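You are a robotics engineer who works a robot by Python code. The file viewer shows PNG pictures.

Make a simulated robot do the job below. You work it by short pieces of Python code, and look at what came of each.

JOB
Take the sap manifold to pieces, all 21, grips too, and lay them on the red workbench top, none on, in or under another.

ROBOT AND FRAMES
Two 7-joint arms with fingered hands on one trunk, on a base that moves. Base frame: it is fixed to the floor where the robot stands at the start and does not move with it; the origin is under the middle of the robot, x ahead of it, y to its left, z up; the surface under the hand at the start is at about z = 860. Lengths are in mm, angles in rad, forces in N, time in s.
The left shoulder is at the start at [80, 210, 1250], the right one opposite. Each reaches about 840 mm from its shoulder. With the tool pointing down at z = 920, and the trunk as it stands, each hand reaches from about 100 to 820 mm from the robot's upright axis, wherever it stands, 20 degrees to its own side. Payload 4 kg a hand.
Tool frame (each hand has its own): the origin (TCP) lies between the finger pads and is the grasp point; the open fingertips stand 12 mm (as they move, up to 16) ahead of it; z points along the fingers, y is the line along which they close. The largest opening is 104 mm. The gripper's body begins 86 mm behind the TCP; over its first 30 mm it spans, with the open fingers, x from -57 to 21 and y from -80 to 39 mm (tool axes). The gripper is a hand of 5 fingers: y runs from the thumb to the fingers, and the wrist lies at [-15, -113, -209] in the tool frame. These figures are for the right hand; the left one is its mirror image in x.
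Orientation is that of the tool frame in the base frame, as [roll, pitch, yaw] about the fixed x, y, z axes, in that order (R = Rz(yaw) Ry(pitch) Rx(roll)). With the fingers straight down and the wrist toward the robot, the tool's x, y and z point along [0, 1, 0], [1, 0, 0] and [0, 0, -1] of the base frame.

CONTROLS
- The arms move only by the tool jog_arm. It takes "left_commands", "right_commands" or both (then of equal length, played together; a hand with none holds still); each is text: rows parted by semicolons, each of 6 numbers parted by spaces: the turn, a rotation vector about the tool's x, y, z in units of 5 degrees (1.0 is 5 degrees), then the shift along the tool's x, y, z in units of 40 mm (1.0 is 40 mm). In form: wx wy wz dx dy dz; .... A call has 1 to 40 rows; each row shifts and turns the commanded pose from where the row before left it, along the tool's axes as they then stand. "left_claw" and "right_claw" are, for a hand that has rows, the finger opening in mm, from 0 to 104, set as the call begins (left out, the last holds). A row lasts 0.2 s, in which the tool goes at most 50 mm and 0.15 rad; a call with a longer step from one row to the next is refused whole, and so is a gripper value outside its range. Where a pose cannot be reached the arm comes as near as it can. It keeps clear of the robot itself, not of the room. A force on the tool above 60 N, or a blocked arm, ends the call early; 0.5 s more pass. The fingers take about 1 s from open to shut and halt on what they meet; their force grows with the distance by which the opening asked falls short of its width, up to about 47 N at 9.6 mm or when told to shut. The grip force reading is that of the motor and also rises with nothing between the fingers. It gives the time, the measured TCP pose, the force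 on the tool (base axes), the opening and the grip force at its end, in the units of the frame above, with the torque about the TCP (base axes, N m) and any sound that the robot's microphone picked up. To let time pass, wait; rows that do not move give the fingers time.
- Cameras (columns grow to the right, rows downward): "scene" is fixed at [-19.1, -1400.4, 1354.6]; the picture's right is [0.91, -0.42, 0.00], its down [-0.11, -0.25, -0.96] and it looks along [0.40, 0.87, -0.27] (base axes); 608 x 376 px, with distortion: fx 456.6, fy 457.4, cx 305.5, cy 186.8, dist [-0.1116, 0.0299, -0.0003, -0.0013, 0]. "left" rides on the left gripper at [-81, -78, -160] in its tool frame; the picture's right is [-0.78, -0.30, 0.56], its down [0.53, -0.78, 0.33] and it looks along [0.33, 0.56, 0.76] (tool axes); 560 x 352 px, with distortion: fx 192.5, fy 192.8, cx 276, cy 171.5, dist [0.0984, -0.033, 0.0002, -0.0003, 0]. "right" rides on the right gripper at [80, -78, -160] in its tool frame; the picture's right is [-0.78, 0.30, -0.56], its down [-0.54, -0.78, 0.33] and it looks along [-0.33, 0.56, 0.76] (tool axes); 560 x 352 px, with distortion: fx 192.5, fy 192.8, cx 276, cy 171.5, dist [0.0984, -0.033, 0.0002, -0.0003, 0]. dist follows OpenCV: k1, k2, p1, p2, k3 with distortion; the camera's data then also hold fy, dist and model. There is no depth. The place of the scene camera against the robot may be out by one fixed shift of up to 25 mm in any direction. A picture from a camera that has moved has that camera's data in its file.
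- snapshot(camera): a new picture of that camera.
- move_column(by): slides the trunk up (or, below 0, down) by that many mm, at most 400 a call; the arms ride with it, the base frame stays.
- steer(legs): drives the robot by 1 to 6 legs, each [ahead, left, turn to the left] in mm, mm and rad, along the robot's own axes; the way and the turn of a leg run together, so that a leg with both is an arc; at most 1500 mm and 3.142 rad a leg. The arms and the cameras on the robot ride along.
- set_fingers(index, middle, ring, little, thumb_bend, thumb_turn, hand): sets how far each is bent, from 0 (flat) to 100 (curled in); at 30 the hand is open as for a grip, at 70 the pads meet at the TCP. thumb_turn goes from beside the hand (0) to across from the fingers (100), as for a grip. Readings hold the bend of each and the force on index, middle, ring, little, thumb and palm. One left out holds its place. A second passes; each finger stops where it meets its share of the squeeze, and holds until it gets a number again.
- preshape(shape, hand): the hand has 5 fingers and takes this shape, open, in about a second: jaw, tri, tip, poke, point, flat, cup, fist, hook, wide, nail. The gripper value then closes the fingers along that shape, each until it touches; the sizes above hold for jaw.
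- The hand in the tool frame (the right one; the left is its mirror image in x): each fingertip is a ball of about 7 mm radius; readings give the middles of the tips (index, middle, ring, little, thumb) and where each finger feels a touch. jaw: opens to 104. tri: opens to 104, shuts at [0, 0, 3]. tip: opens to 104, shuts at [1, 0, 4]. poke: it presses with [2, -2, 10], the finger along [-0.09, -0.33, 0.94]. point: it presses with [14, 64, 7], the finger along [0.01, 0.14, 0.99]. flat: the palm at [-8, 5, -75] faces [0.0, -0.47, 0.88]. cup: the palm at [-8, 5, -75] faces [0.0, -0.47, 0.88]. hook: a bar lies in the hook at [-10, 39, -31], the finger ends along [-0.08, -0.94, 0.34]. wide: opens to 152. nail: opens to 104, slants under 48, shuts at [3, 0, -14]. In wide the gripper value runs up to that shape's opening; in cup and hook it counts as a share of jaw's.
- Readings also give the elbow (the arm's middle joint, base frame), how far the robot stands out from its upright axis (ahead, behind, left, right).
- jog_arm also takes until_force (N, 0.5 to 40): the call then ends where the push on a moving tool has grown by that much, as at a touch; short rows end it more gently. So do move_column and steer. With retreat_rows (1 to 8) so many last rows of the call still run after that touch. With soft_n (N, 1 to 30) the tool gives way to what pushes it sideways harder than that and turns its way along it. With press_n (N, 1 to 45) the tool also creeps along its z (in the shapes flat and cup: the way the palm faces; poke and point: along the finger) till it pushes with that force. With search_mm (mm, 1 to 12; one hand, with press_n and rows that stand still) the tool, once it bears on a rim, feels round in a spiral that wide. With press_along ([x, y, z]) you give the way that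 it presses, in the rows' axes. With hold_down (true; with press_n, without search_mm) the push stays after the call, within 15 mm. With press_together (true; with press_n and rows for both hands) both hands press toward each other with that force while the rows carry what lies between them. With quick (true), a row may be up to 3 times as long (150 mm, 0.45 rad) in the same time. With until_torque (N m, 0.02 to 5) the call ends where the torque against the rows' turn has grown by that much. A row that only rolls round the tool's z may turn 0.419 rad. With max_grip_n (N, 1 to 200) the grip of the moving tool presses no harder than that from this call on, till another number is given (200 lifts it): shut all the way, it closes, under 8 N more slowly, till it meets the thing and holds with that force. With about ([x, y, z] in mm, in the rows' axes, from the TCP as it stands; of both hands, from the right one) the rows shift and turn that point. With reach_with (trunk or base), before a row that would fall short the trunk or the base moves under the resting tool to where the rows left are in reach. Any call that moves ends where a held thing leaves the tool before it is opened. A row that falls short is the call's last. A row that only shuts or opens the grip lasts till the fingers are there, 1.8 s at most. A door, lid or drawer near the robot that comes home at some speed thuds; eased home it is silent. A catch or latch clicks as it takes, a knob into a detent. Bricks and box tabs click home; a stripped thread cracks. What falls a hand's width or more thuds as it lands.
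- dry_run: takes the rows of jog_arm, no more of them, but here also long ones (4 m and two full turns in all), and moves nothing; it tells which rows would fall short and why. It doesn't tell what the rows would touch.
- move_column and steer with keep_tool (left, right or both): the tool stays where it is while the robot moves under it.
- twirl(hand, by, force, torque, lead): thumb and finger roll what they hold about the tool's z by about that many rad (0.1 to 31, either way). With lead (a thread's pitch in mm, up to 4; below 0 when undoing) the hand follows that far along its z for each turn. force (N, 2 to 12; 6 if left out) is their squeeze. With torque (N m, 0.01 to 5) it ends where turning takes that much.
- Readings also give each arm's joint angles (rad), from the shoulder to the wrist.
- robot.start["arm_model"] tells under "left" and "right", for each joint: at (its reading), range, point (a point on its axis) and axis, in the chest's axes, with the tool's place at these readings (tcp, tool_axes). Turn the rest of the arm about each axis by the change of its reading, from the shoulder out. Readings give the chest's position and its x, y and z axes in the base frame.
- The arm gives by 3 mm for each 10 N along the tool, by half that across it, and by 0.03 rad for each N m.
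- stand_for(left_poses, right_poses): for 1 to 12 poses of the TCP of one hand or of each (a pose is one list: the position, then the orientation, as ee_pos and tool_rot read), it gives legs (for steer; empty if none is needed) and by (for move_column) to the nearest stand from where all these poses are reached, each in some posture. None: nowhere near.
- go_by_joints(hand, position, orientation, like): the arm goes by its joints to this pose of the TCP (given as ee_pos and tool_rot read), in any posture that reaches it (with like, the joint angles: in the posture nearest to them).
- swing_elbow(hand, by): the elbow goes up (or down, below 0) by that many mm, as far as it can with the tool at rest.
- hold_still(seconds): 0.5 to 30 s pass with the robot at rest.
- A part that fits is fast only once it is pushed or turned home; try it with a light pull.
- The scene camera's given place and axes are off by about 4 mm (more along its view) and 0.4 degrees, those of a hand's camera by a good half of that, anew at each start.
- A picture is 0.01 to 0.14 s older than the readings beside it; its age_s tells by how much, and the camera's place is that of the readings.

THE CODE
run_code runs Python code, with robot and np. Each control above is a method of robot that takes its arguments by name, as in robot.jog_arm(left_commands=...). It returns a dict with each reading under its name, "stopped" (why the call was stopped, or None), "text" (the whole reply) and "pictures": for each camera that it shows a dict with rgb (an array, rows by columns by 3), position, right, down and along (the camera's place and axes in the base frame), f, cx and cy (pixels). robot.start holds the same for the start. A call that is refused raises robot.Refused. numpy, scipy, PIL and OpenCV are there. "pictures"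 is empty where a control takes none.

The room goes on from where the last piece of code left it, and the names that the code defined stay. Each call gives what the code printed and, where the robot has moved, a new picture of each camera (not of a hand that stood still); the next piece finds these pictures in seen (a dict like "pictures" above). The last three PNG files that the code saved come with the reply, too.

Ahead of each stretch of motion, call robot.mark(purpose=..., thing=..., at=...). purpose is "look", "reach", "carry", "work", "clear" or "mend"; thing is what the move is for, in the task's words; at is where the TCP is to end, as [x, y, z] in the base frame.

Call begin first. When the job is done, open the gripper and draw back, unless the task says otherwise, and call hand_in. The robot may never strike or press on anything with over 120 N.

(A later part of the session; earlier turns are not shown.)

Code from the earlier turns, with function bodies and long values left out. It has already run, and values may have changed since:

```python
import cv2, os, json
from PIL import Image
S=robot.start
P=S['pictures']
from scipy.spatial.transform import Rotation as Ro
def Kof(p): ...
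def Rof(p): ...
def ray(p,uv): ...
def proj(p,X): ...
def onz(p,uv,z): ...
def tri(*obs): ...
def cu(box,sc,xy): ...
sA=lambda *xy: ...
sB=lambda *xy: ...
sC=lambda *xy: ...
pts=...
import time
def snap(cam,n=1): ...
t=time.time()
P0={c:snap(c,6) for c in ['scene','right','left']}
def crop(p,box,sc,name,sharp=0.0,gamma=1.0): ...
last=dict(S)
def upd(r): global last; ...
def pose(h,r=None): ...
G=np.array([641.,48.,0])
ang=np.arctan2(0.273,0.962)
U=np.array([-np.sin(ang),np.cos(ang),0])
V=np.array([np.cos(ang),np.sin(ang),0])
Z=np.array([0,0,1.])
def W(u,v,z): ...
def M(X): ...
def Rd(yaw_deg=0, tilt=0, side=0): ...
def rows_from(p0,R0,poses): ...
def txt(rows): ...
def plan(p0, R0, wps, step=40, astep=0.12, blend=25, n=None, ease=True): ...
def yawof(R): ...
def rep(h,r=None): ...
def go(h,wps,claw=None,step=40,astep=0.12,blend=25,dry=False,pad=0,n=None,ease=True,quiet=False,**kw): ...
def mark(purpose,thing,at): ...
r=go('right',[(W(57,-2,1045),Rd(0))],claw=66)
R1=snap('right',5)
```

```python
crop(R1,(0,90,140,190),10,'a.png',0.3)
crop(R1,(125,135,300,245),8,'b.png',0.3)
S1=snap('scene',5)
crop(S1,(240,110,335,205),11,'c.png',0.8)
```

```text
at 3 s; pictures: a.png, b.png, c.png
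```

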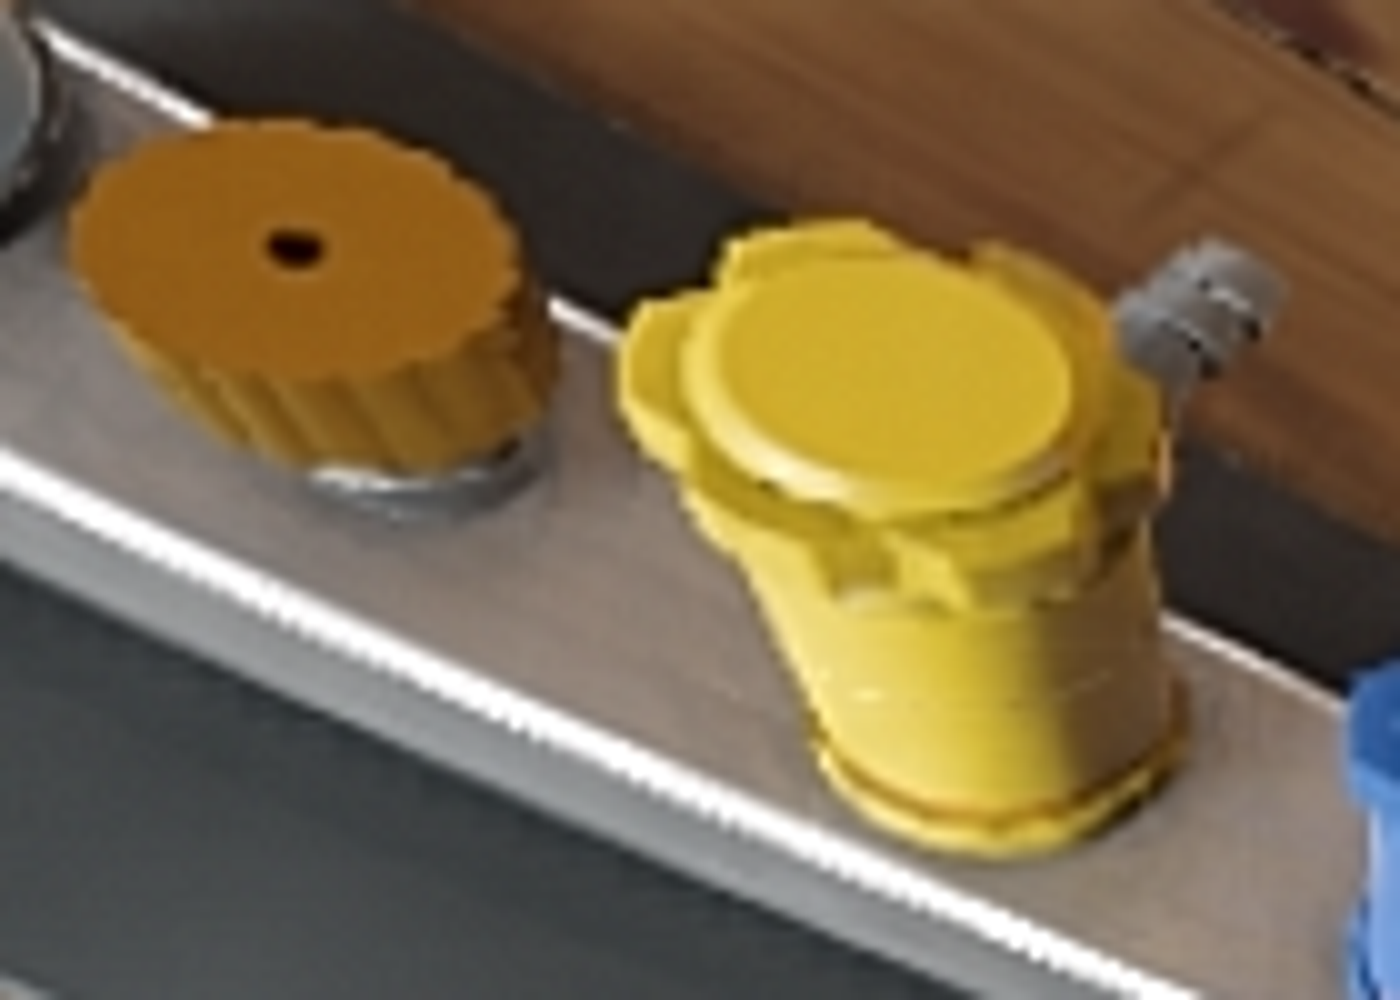

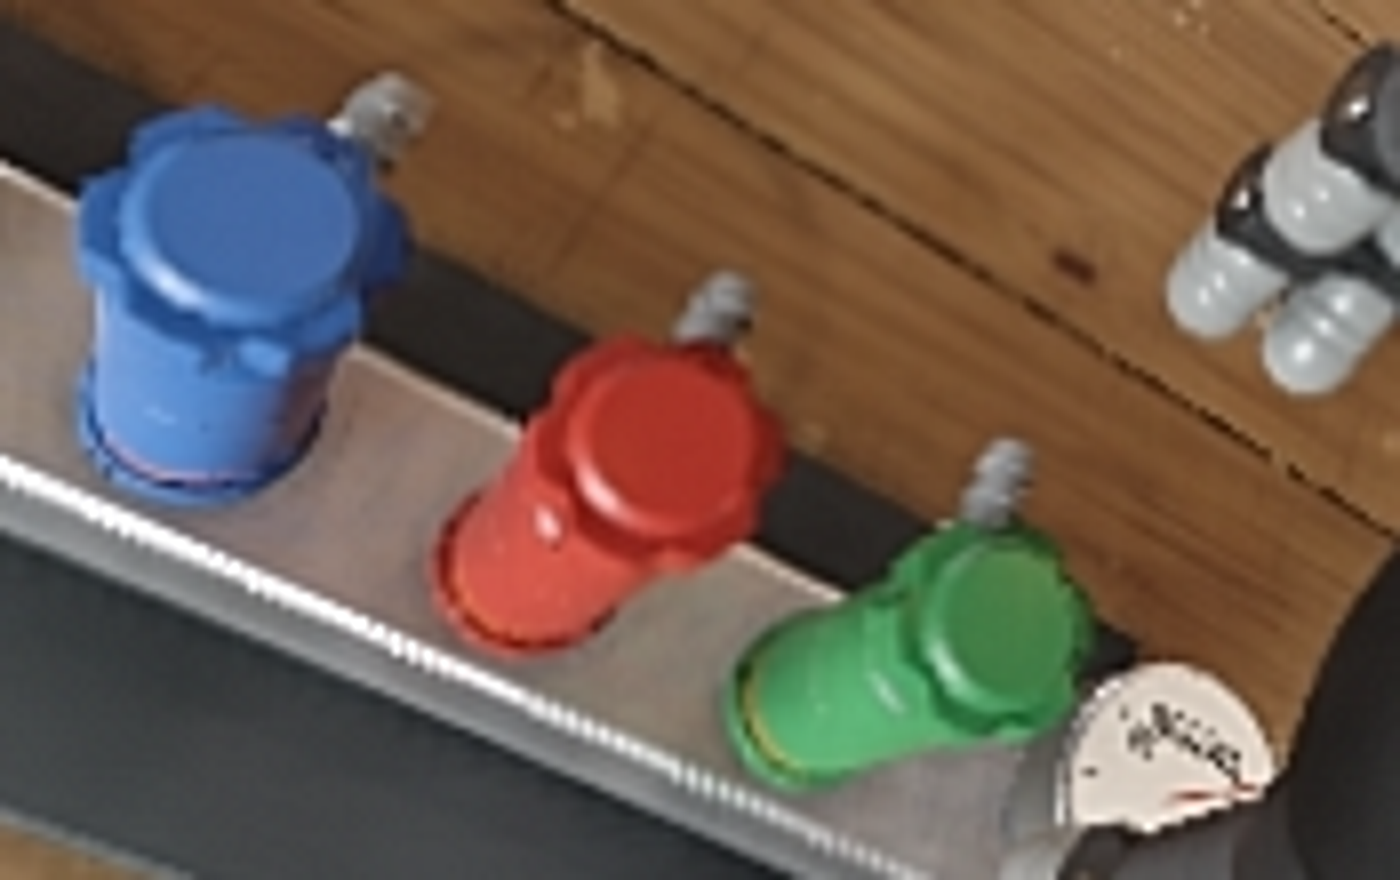

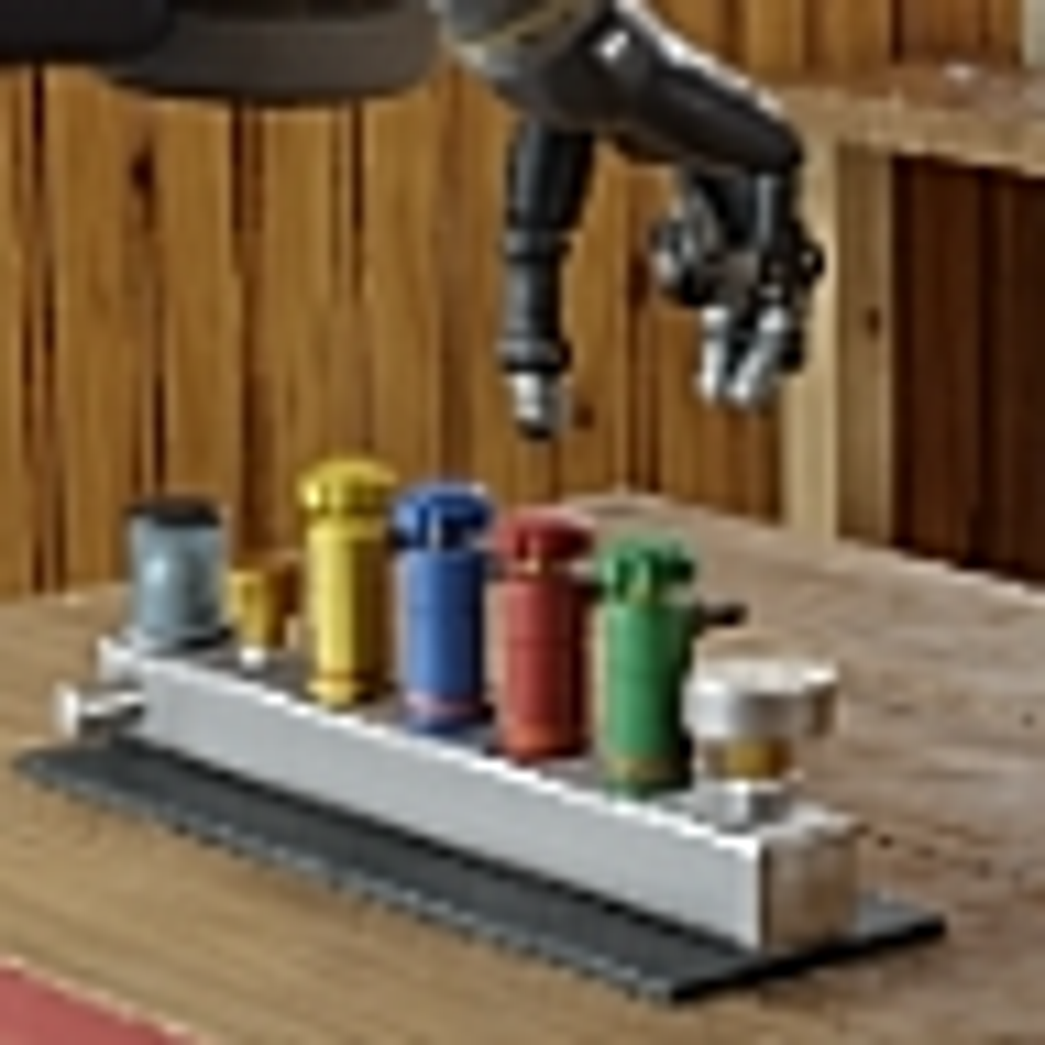

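```python
from scipy.optimize import least_squares
def corr(p,c):
    q=dict(p); R=Rof(p); q['position']=np.array(p['position'])+R@c[:3]; R2=R@Ro.from_rotvec(np.radians(c[3:6])).as_matrix()
    q['right'],q['down'],q['along']=R2.T; return q
OBS={}
def ob(name,cam,puv,s=0.5): OBS.setdefault(name,[]).append((cam,puv[0],np.array(puv[1],float),s))
for k,(a,b,c) in pts.items():
    ob(k,'scene',sA(*a),.7); ob(k,'right',sB(*b)); ob(k,'left',sC(*c))
a1=lambda *xy:(R1,cu((0,90),10,xy)); b1=lambda *xy:(R1,cu((125,135),8,xy)); f1=lambda *xy:(R1,cu((0,0),2.5,xy))
ob('knurl','right',a1(296,248),.3); ob('yel','right',a1(890,367)); ob('blue','right',b1(250,216)); ob('red','right',b1(667,437)); ob('green','right',b1(1003,608)); ob('gauge','right',b1(1172,765),.8)
ob('plateNR','right',f1(612,705),.7); ob('plateFL','right',f1(51,198),.7); ob('plateFL','right',sB(42,78),.7)
ob('bowl','scene',sA(322,236),.7); ob('bowl','left',sC(157,785))
ob('plateNL','scene',sA(190,447),.8); ob('plateNL','left',sC(278,962))
ob('k1','right',f1(316,220),.8); ob('k1','right',sB(425,20),.8); ob('k1','left',sC(145,635),.8)
ob('k2','right',b1(1076,265)); ob('k2','right',sB(1046,221)); ob('k2','left',sC(480,248))
ob('k3','right',f1(693,306)); ob('k3','right',sB(1090,22))
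ZK={'k1':860,'k2':860,'k3':860}
KNOWN=[]
ft=np.array(last['right_fingertips']); p,R=pose('right')
KNOWN.append(('right',R1,p+R@ft[0],np.array(b1(1208,298)[1]),1.0)); KNOWN.append(('right',R1,p+R@ft[1],np.array(b1(1305,352)[1]),1.0))
CAL={c:np.zeros(6) for c in('right','left','scene')}
def BA(show=True):
    names=[k for k in OBS if len(OBS[k])>1]
    X0=[tri(*[(o[1],o[2]) for o in OBS[k]])[0] for k in names]
    def res(x):
        C={'right':x[:6],'left':x[6:12],'scene':x[12:18]}; out=[]
        for c in('right','left'): out+=list(C[c][:3]/2.0)+list(C[c][3:]/0.25)
        out+=list(C['scene'][:3]/14)+list(C['scene'][3:]/0.4)
        for i,k in enumerate(names):
            X=x[18+3*i:21+3*i]
            for cam,p,uv,s in OBS[k]: out+=list((proj(corr(p,C[cam]),X)[0]-uv)/s)
            if k in ZK: out.append((X[2]-ZK[k])/2)
        for cam,p,X,uv,s in KNOWN: out+=list((proj(corr(p,C[cam]),X)[0]-uv)/s)
        return np.array(out)
    s=least_squares(res,np.r_[np.zeros(18),np.ravel(X0)],loss='soft_l1')
    for i,c in enumerate(('right','left','scene')): CAL[c]=s.x[6*i:6*i+6]
    PT={k:s.x[18+3*i:21+3*i] for i,k in enumerate(names)}
    if show:
        for c in CAL: print(c,np.round(CAL[c],2).tolist())
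        for k in names: print(k,M(PT[k]),[round(float(np.linalg.norm(proj(corr(p,CAL[cam]),PT[k])[0]-uv)),1) for cam,p,uv,s_ in OBS[k]])
        print([np.round(proj(corr(p,CAL[cam]),X)[0]-uv,1) for cam,p,X,uv,s_ in KNOWN])
    return PT
PT=BA()
```

```text
right [1.1, 2.1, -0.37, 0.04, -0.16, 0.24]
left [-2.03, 0.55, 1.38, -0.16, -0.01, -0.41]
scene [-6.79, 2.72, -5.15, -0.01, -0.23, 0.02]
gauge [  1.9   1.6 957. ] [0.4, 0.4, 0.3, 3.5]
green [ 58.4   0.9 992.9] [0.4, 0.5, 0.5, 0.7]
red [113.8  -0.6 993.6] [0.6, 0.3, 0.4, 0.1]
blue [169.8   0.  992. ] [0.3, 0.4, 0.2, 0.2]
yel [225.3  -1.3 994.2] [0.5, 0.4, 0.3, 0.2]
knurl [282.9   0.2 944.9] [0.1, 0.3, 0.3, 0.1]
plateNR [-25.  -57.3 866. ] [0.1, 0.2, 0.4, 0.9]
barNRtop [-21.7 -17.  907.6] [0.3, 0.5, 0.3]
plateFL [366.7  60.1 864.1] [0.2, 0.2]
bowl [339.7  -2.2 959.2] [0.5, 0.1]
plateNL [365.  -59.5 864.7] [0.1, 0.0]
k1 [291.3 138.4 860.1] [0.5, 0.8, 0.3]
k2 [ 28.9 151.5 860.2] [0.1, 0.1, 0.2]
k3 [ 33.9 304.7 859.8] [0.2, 0.2]
[array([-0.1,  0. ]), array([ 0.1, -0.1])]
at 3 s; pictures: none, as the robot has not moved
```

```python
from PIL import ImageDraw
def C(p,cam): return corr(p,CAL[cam])
def circ(c,r,n=60,ax=None):
    t=np.linspace(0,2*np.pi,n+1); c=np.array(c,float)
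    return c+r*(np.outer(np.cos(t),U)+np.outer(np.sin(t),V))
def over(p,cam,box,sc,name,curves,sharp=0.3,gamma=1.0):
    im=crop(p,box,sc,name,sharp,gamma); d=ImageDraw.Draw(im); q=C(p,cam)
    for cv,col in curves:
        uv=proj(q,cv); xy=(uv-np.array(box[:2])+.5)*sc-.5
        if len(xy)==1: d.ellipse([xy[0,0]-3,xy[0,1]-3,xy[0,0]+3,xy[0,1]+3],outline=col)
        else: d.line([tuple(a) for a in xy],fill=col,width=1)
    im.save(name); return im
ST={'gauge':(2,1.0),'green':(58,.6),'red':(114,.2),'blue':(170,-.2),'yel':(226,-.6),'knurl':(282.5,-.8),'bowl':(339,-1.2)}
cv=[]
for k in('green','red','blue','yel'):
    u,v=ST[k]
    cv+=[(circ(W(u,v,993),13),'white'),(circ(W(u,v,988),20),'cyan'),(circ(W(u,v,978),20),'magenta'),(circ(W(u,v,912),16),'black'),(circ(W(u,v,906),18),'white')]
u,v=ST['knurl']; cv+=[(circ(W(u,v,945),15),'white'),(circ(W(u,v,920),15),'cyan')]
over(R1,'right',(0,90,140,190),10,'a.png',cv)
over(R1,'right',(125,135,300,245),8,'b.png',cv)
over(S1,'scene',(240,145,330,205),14,'c.png',cv,0.8)
```

```text
at 3 s; pictures: a.png, b.png, c.png
```

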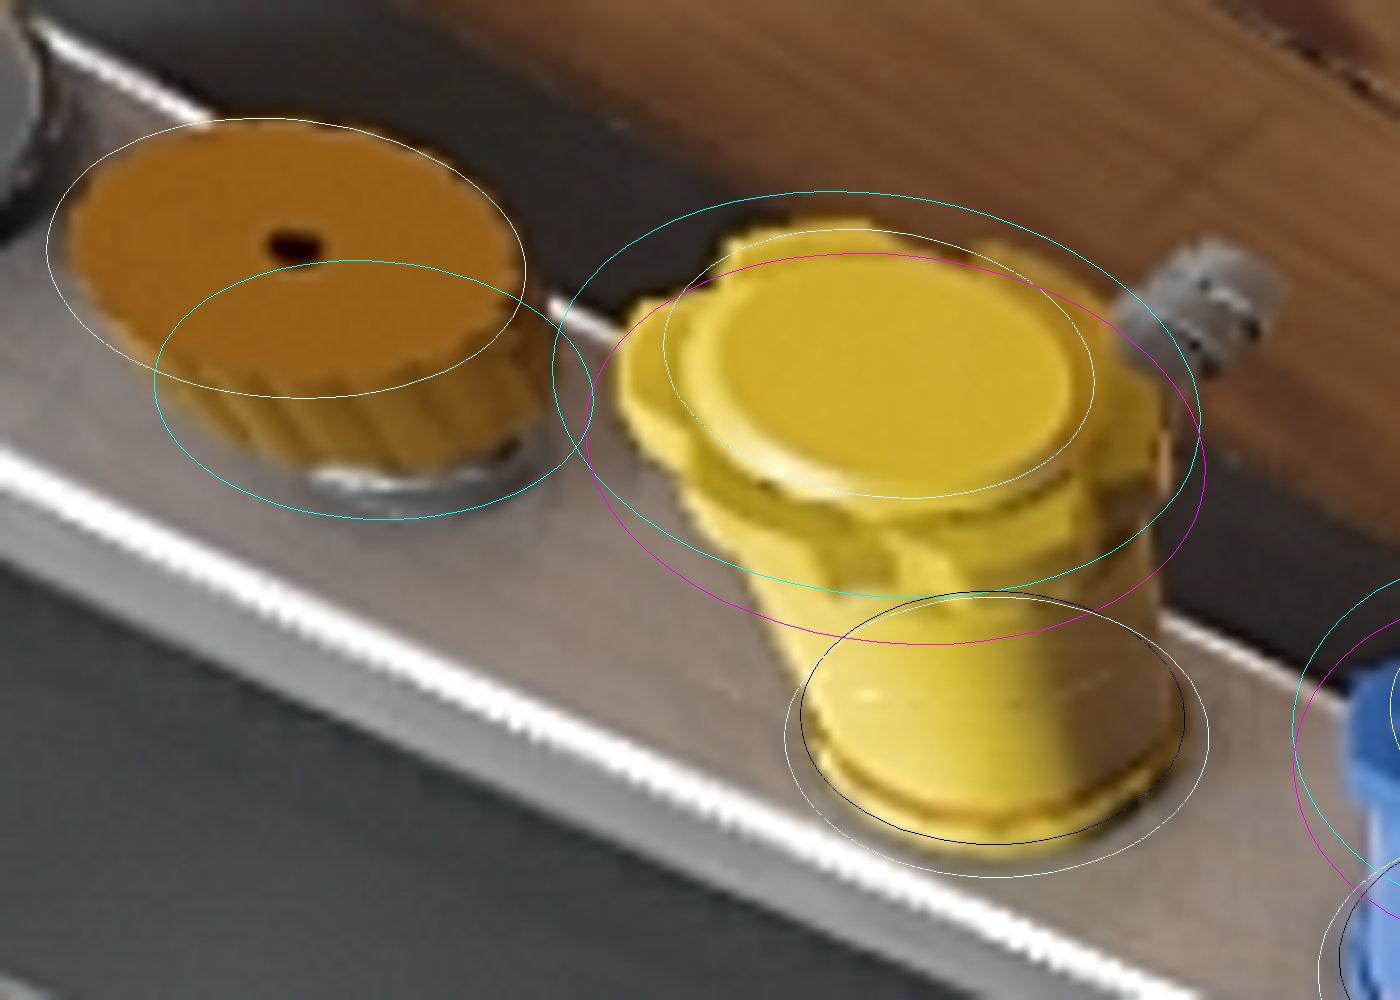

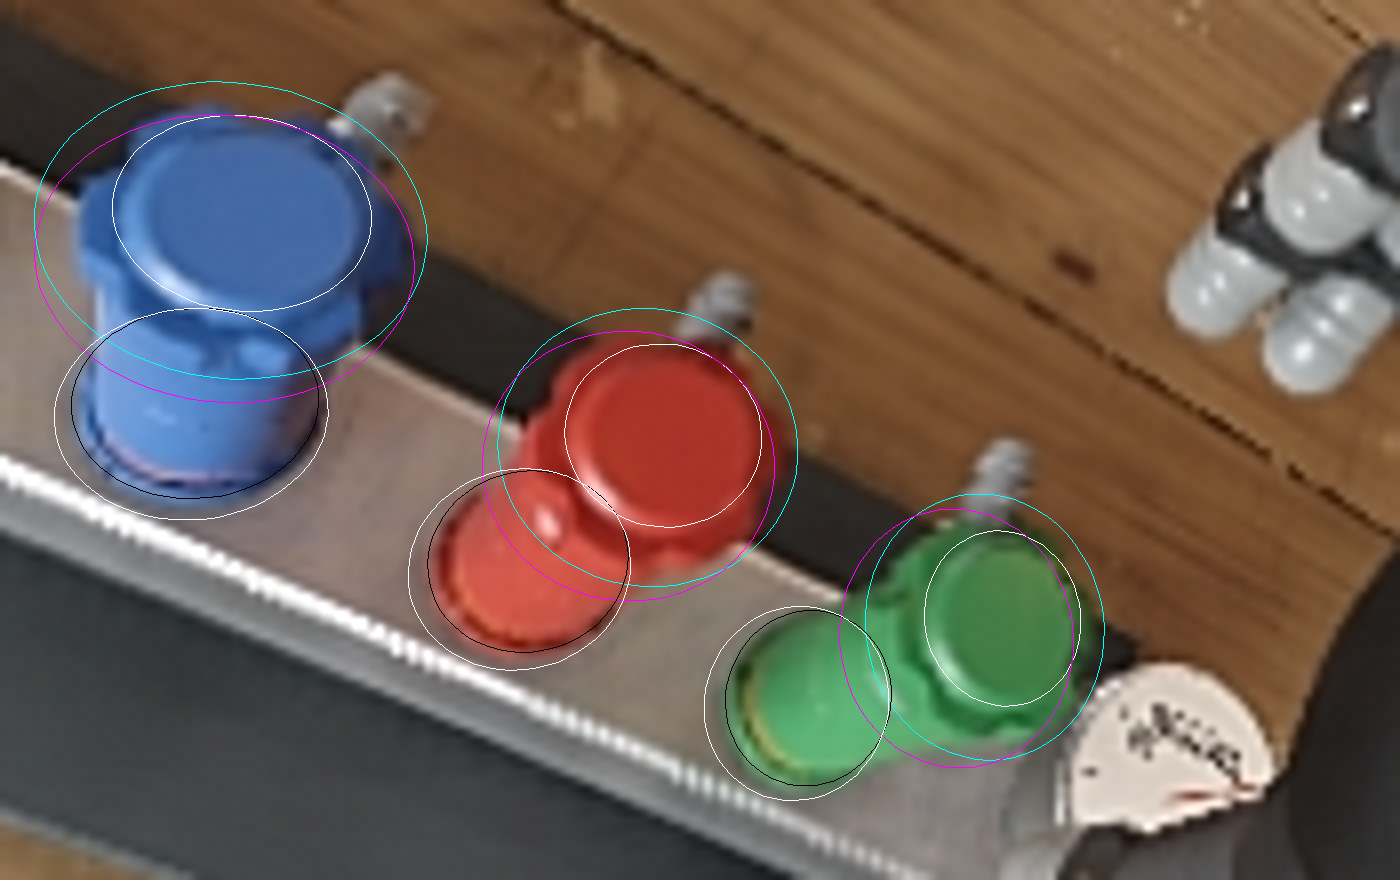

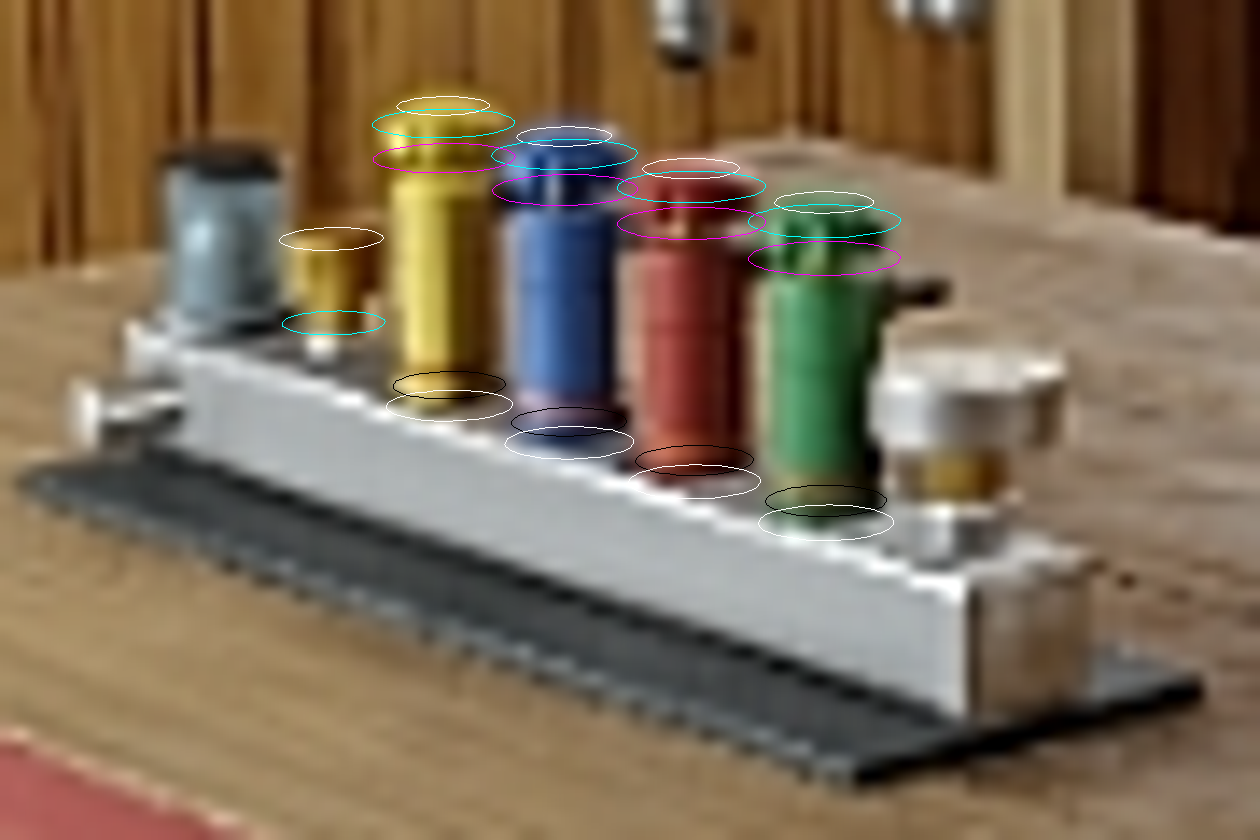

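```python
def hold(h,claw,n=1,quiet=False,**kw):
    r=upd(robot.jog_arm(**{h+'_commands':txt([np.zeros(6)]*n),h+'_claw':float(claw)},**kw))
    if not quiet: rep(h,r)
    return r
def tips(h,r=None):
    r=r or last; p,R=pose(h,r); return M(p+np.array(r[h+'_fingertips'])@R.T)
u,v=ST['green']; mark('reach','green valve grip',W(u-.5,v,987.5))
r=go('right',[(W(u-.5,v,987.5),Rd(0))],claw=56,step=25)
R2=snap('right',3)
r=hold('right',0,max_grip_n=20)
print(r['text']); print(tips('right'))
R3=snap('right',3)
crop(R2,(0,60,330,290),4,'a.png',0.3)
crop(R3,(170,130,330,270),8,'b.png',0.3)
```

```text
r t=4.6 uvz [ 58.8  -0.3 988.1] yaw 0.0 tilt 0.1 F [-0.2, -0.5, -0.3] M [-0.02, 0.02, 0.0] open 54.9 grip 0.0 ff [0.0, 0.1, 0.0, 0.0, 0.1, 0.0]  
    {"right joints allow a turn about the tool's z of": [1.047, -1.222]}
r t=6.3 uvz [ 58.1   0.3 988.2] yaw 0.0 tilt 0.1 F [-1.4, 0.4, 0.5] M [0.01, 0.0, -0.07] open 25.2 grip 20.4 ff [8.1, 6.5, 0.1, 0.1, 15.4, 0.0]  
    {'left_mean force': [-0.1, -0.09, -0.01], 'right_mean force': [-0.14, -0.01, -0.11], 'right_touch': [[7.0, 12.3, 4.4], [-8.1, 13.8, 2.4], None, None, [-1.4, -17.6, 3.0]], "right joints allow a turn about the tool's z of": [1.047, -1.222]}
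time_s: 6.3
left_ee_pos: [359.1, 344.1, 1236.3]
left_tool_rot: [-3.139, 0.002, 1.569]
left_contact_force: [-0.1, 0.7, -0.5]
left_mean force: [-0.1, -0.09, -0.01]
left_moment: [-0.02, -0.02, 0.01]
left_opening: 103.6
left_grip_force: 0.1
left_shape: jaw
left_bend: [30.0, 30.0, 30.0, 30.0, 30.0, 97.0]
left_finger forces: [0.0, 0.1, 0.1, 0.1, 0.0, 0.0]
left_fingertips: [[-6.1, 58.4, 3.6], [11.1, 59.2, 3.0], [27.9, 59.5, -0.4], [42.8, 57.6, -18.5], [0.3, -58.5, 2.2]]
left_joint angles: [1.346, 1.47, -0.536, 1.993, 1.524, -2.012, 0.489]
left_elbow: [134.8, 502.1, 1202.7]
right_ee_pos: [625.4, 104.0, 988.2]
right_tool_rot: [3.141, -0.001, 1.848]
right_contact_force: [-1.4, 0.4, 0.5]
right_mean force: [-0.14, -0.01, -0.11]
right_moment: [0.01, 0.0, -0.07]
right_opening: 25.2
right_grip_force: 20.4
right_shape: tri
right_bend: [62.0, 62.0, 97.0, 98.0, 58.0, 100.0]
right_finger forces: [8.1, 6.5, 0.1, 0.1, 15.4, 0.0]
right_fingertips: [[9.5, 17.4, 3.7], [-7.9, 16.5, 2.5], [-25.0, -7.0, -58.3], [-36.5, -7.3, -64.0], [1.2, -22.8, 2.9]]
right_touch: [[7.0, 12.3, 4.4], [-8.1, 13.8, 2.4], -, -, [-1.4, -17.6, 3.0]]
right_joint angles: [-0.07, 1.436, -1.543, 0.951, 0.956, -1.061, 0.888]
right_elbow: [380.6, -208.8, 1211.0]
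right joints allow a turn about the tool's z of: [1.047, -1.222]
trunk travel left (down, up): [-625.0, 215.0]
robot x, y, heading: [-3.3, -2.0, 0.002]
stands out: [684.0, 270.0, 573.0, 277.0]
chest position: [2.4, 3.2, 1252.3]
chest axes: [[1.0, 0.0, -0.0024], [0.0, 1.0, -0.0014], [0.0024, 0.0014, 1.0]]
[[  67.6   17.7  984.5]
 [  50.2   16.8  985.7]
 [  33.1   -6.7 1046.5]
 [  21.6   -7.  1052.2]
 [  59.3  -22.5  985.3]]
at 6 s; pictures: scene, right, a.png, b.png
```

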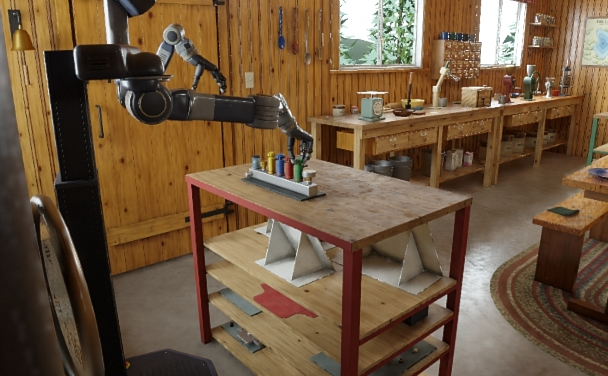

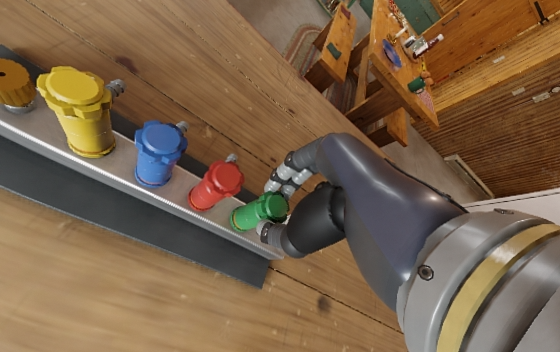

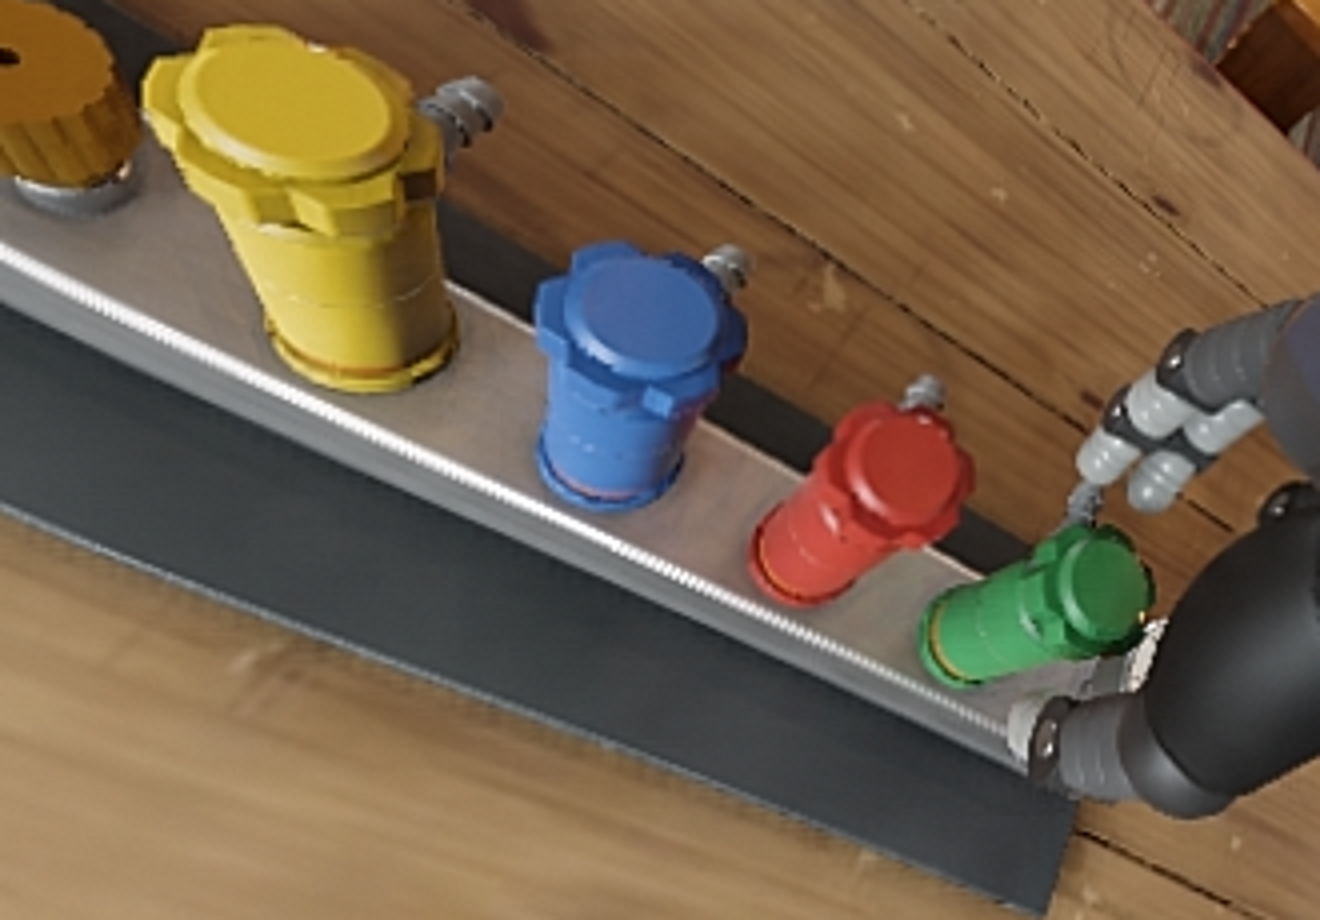

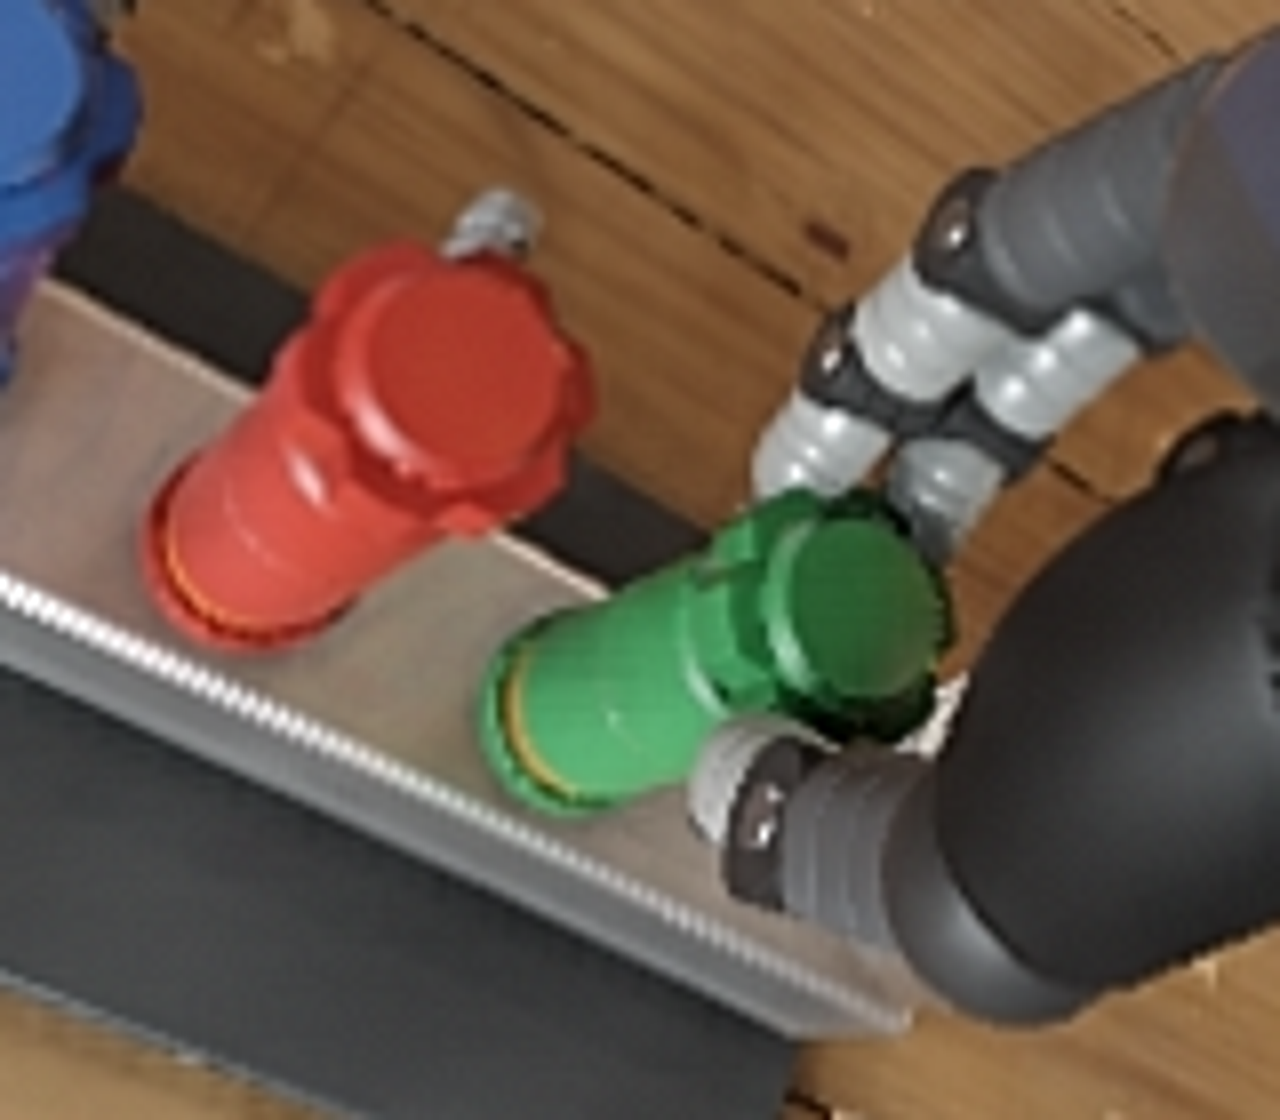

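```python
p,R=pose('right'); mark('work','green valve grip',p+[0,0,24])
r=go('right',[(p+[0,0,24],None)],n=8,ease=False,until_force=12)
print(tips('right'))
R4=snap('right',3); S4=snap('scene',3)
crop(R4,(170,130,330,270),8,'a.png',0.3)
crop(S4,(240,125,335,205),11,'b.png',0.8)
```

```text
r t=8.3 uvz [  57.9    1.  1013.1] yaw 0.0 tilt 0.1 F [0.3, -0.3, -0.2] M [0.01, 0.04, 0.0] open 22.1 grip 19.9 ff [8.6, 9.6, 0.0, 0.1, 17.1, 0.0]  
    {'right_touch': [[6.4, 11.9, 3.7], [-7.9, 13.5, 3.0], None, None, [-1.5, -18.6, 2.7]], "right joints allow a turn about the tool's z of": [1.047, -1.222], 'heard': 'pop'}
[[  67.    16.9 1008.3]
 [  48.5   19.4 1010.3]
 [  32.9   -3.1 1079.5]
 [  21.7   -4.3 1084. ]
 [  56.7  -22.2 1010. ]]
at 8 s; pictures: scene, right, a.png, b.png
```

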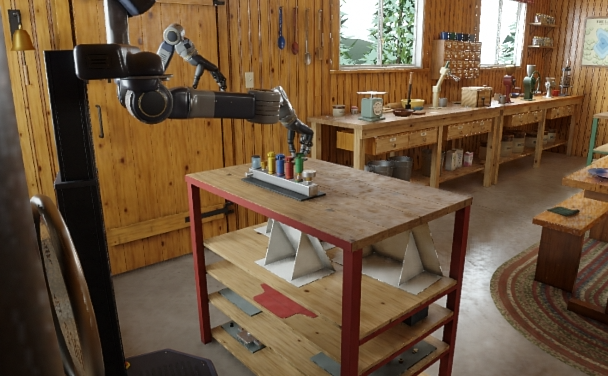

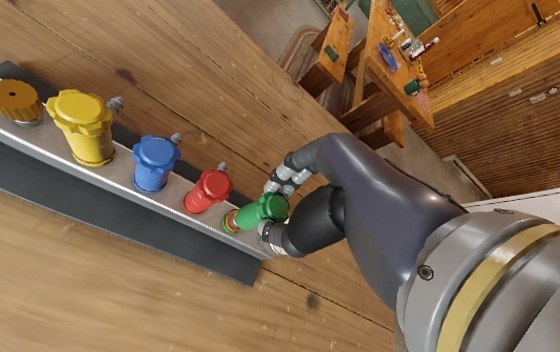

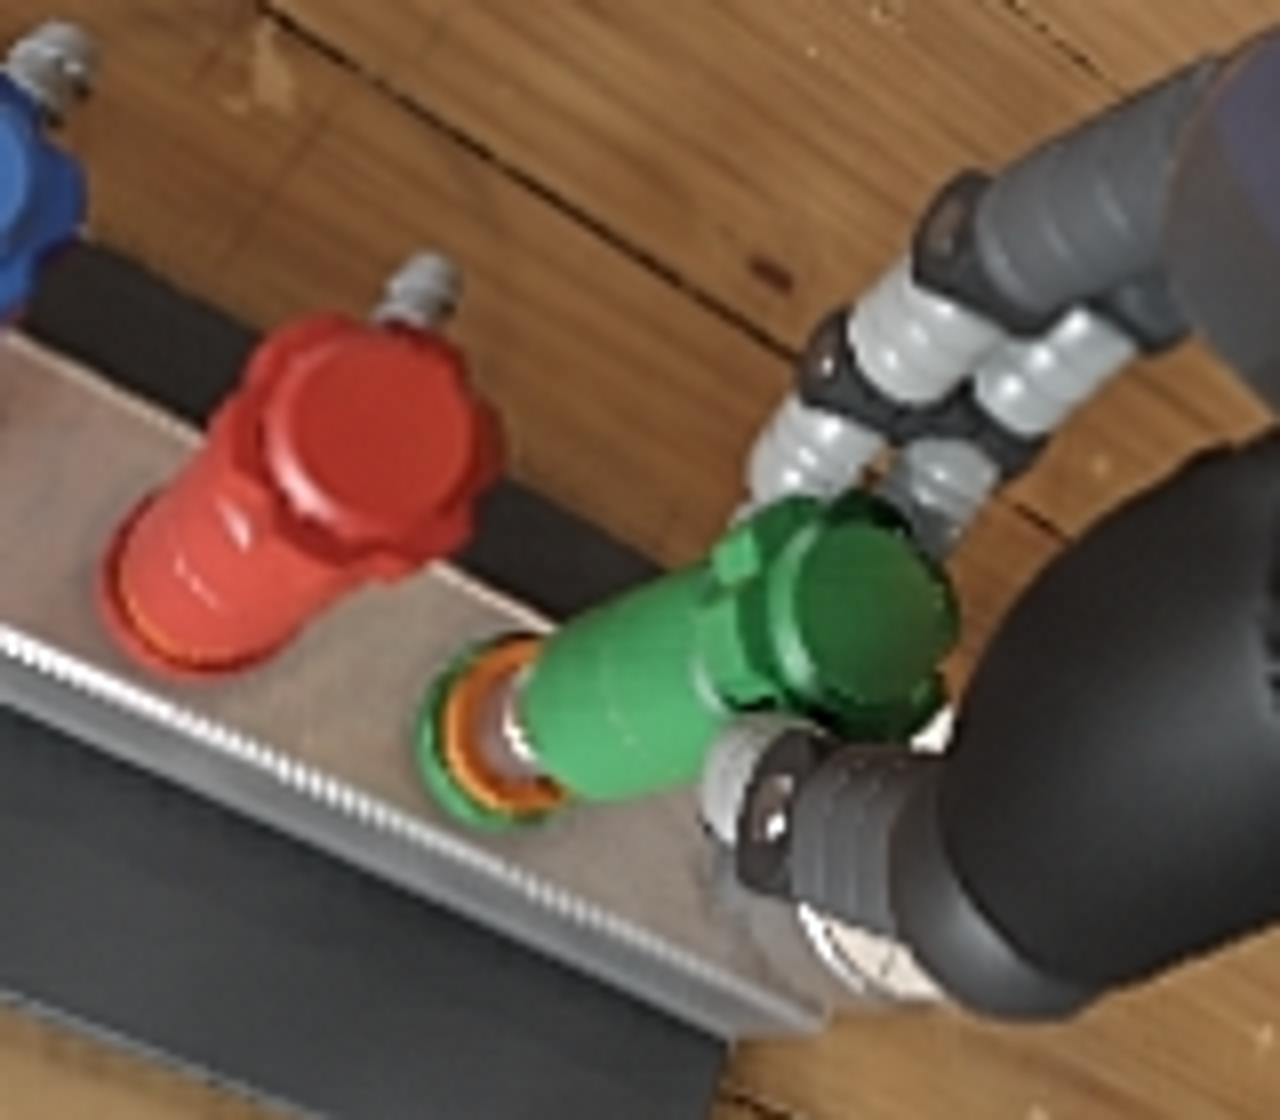

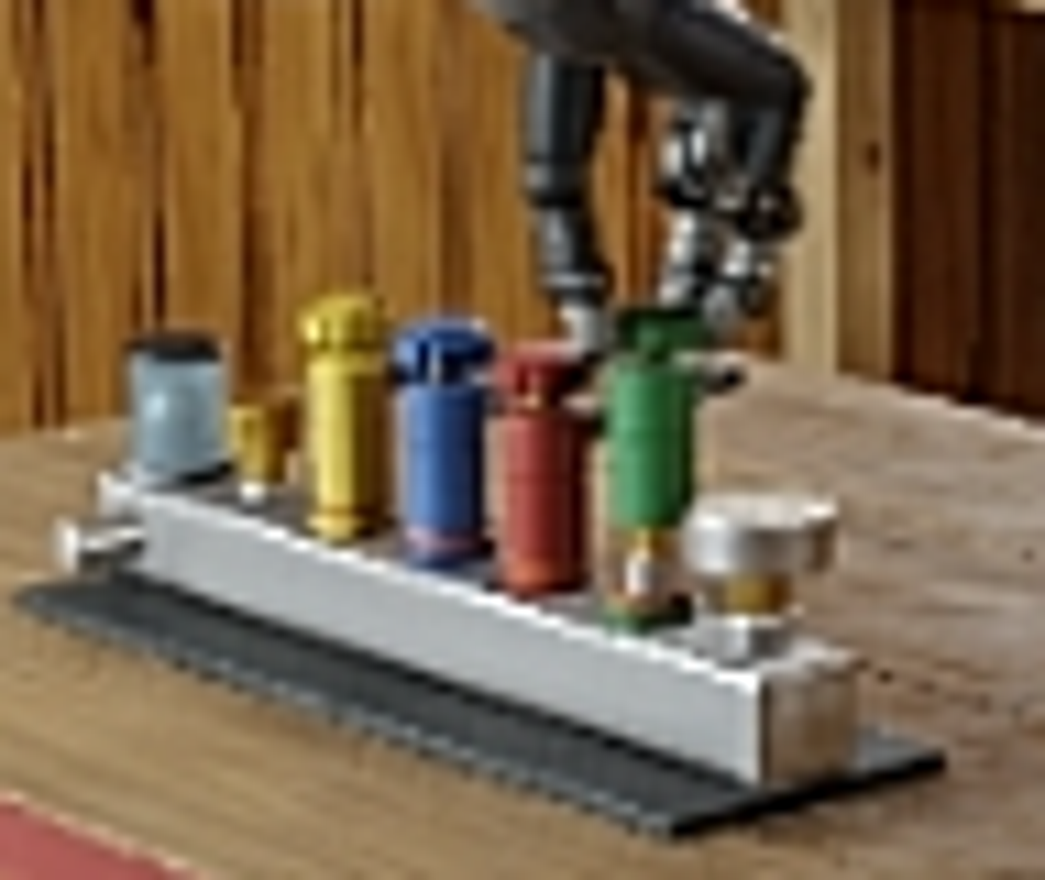

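```python
p,R=pose('right'); mark('carry','green valve',p+[0,0,45])
r=go('right',[(p+[0,0,45],None)],step=8,ease=False,until_force=8)
R5=snap('right',4); S5=snap('scene',6); L5=snap('left',6)
crop(R5,(170,150,310,260),9,'a.png',0.3)
crop(S5,(265,115,330,200),13,'b.png',0.8)
crop(L5,(340,30,440,130),10,'c.png',1.2)
```

```text
r t=10.5 uvz [  57.4   -0.2 1057.3] yaw 0.0 tilt 0.2 F [0.2, 0.3, -0.6] M [-0.03, -0.01, 0.02] open 22.5 grip 20.2 ff [10.1, 10.7, 0.1, 0.0, 18.6, 0.1]  
    {'right_touch': [[6.9, 11.9, 4.2], [-7.3, 14.0, 2.7], None, None, [-1.4, -17.0, 2.8]], "right joints allow a turn about the tool's z of": [1.047, -1.222]}
at 11 s; pictures: scene, right, a.png, b.png, c.png
```

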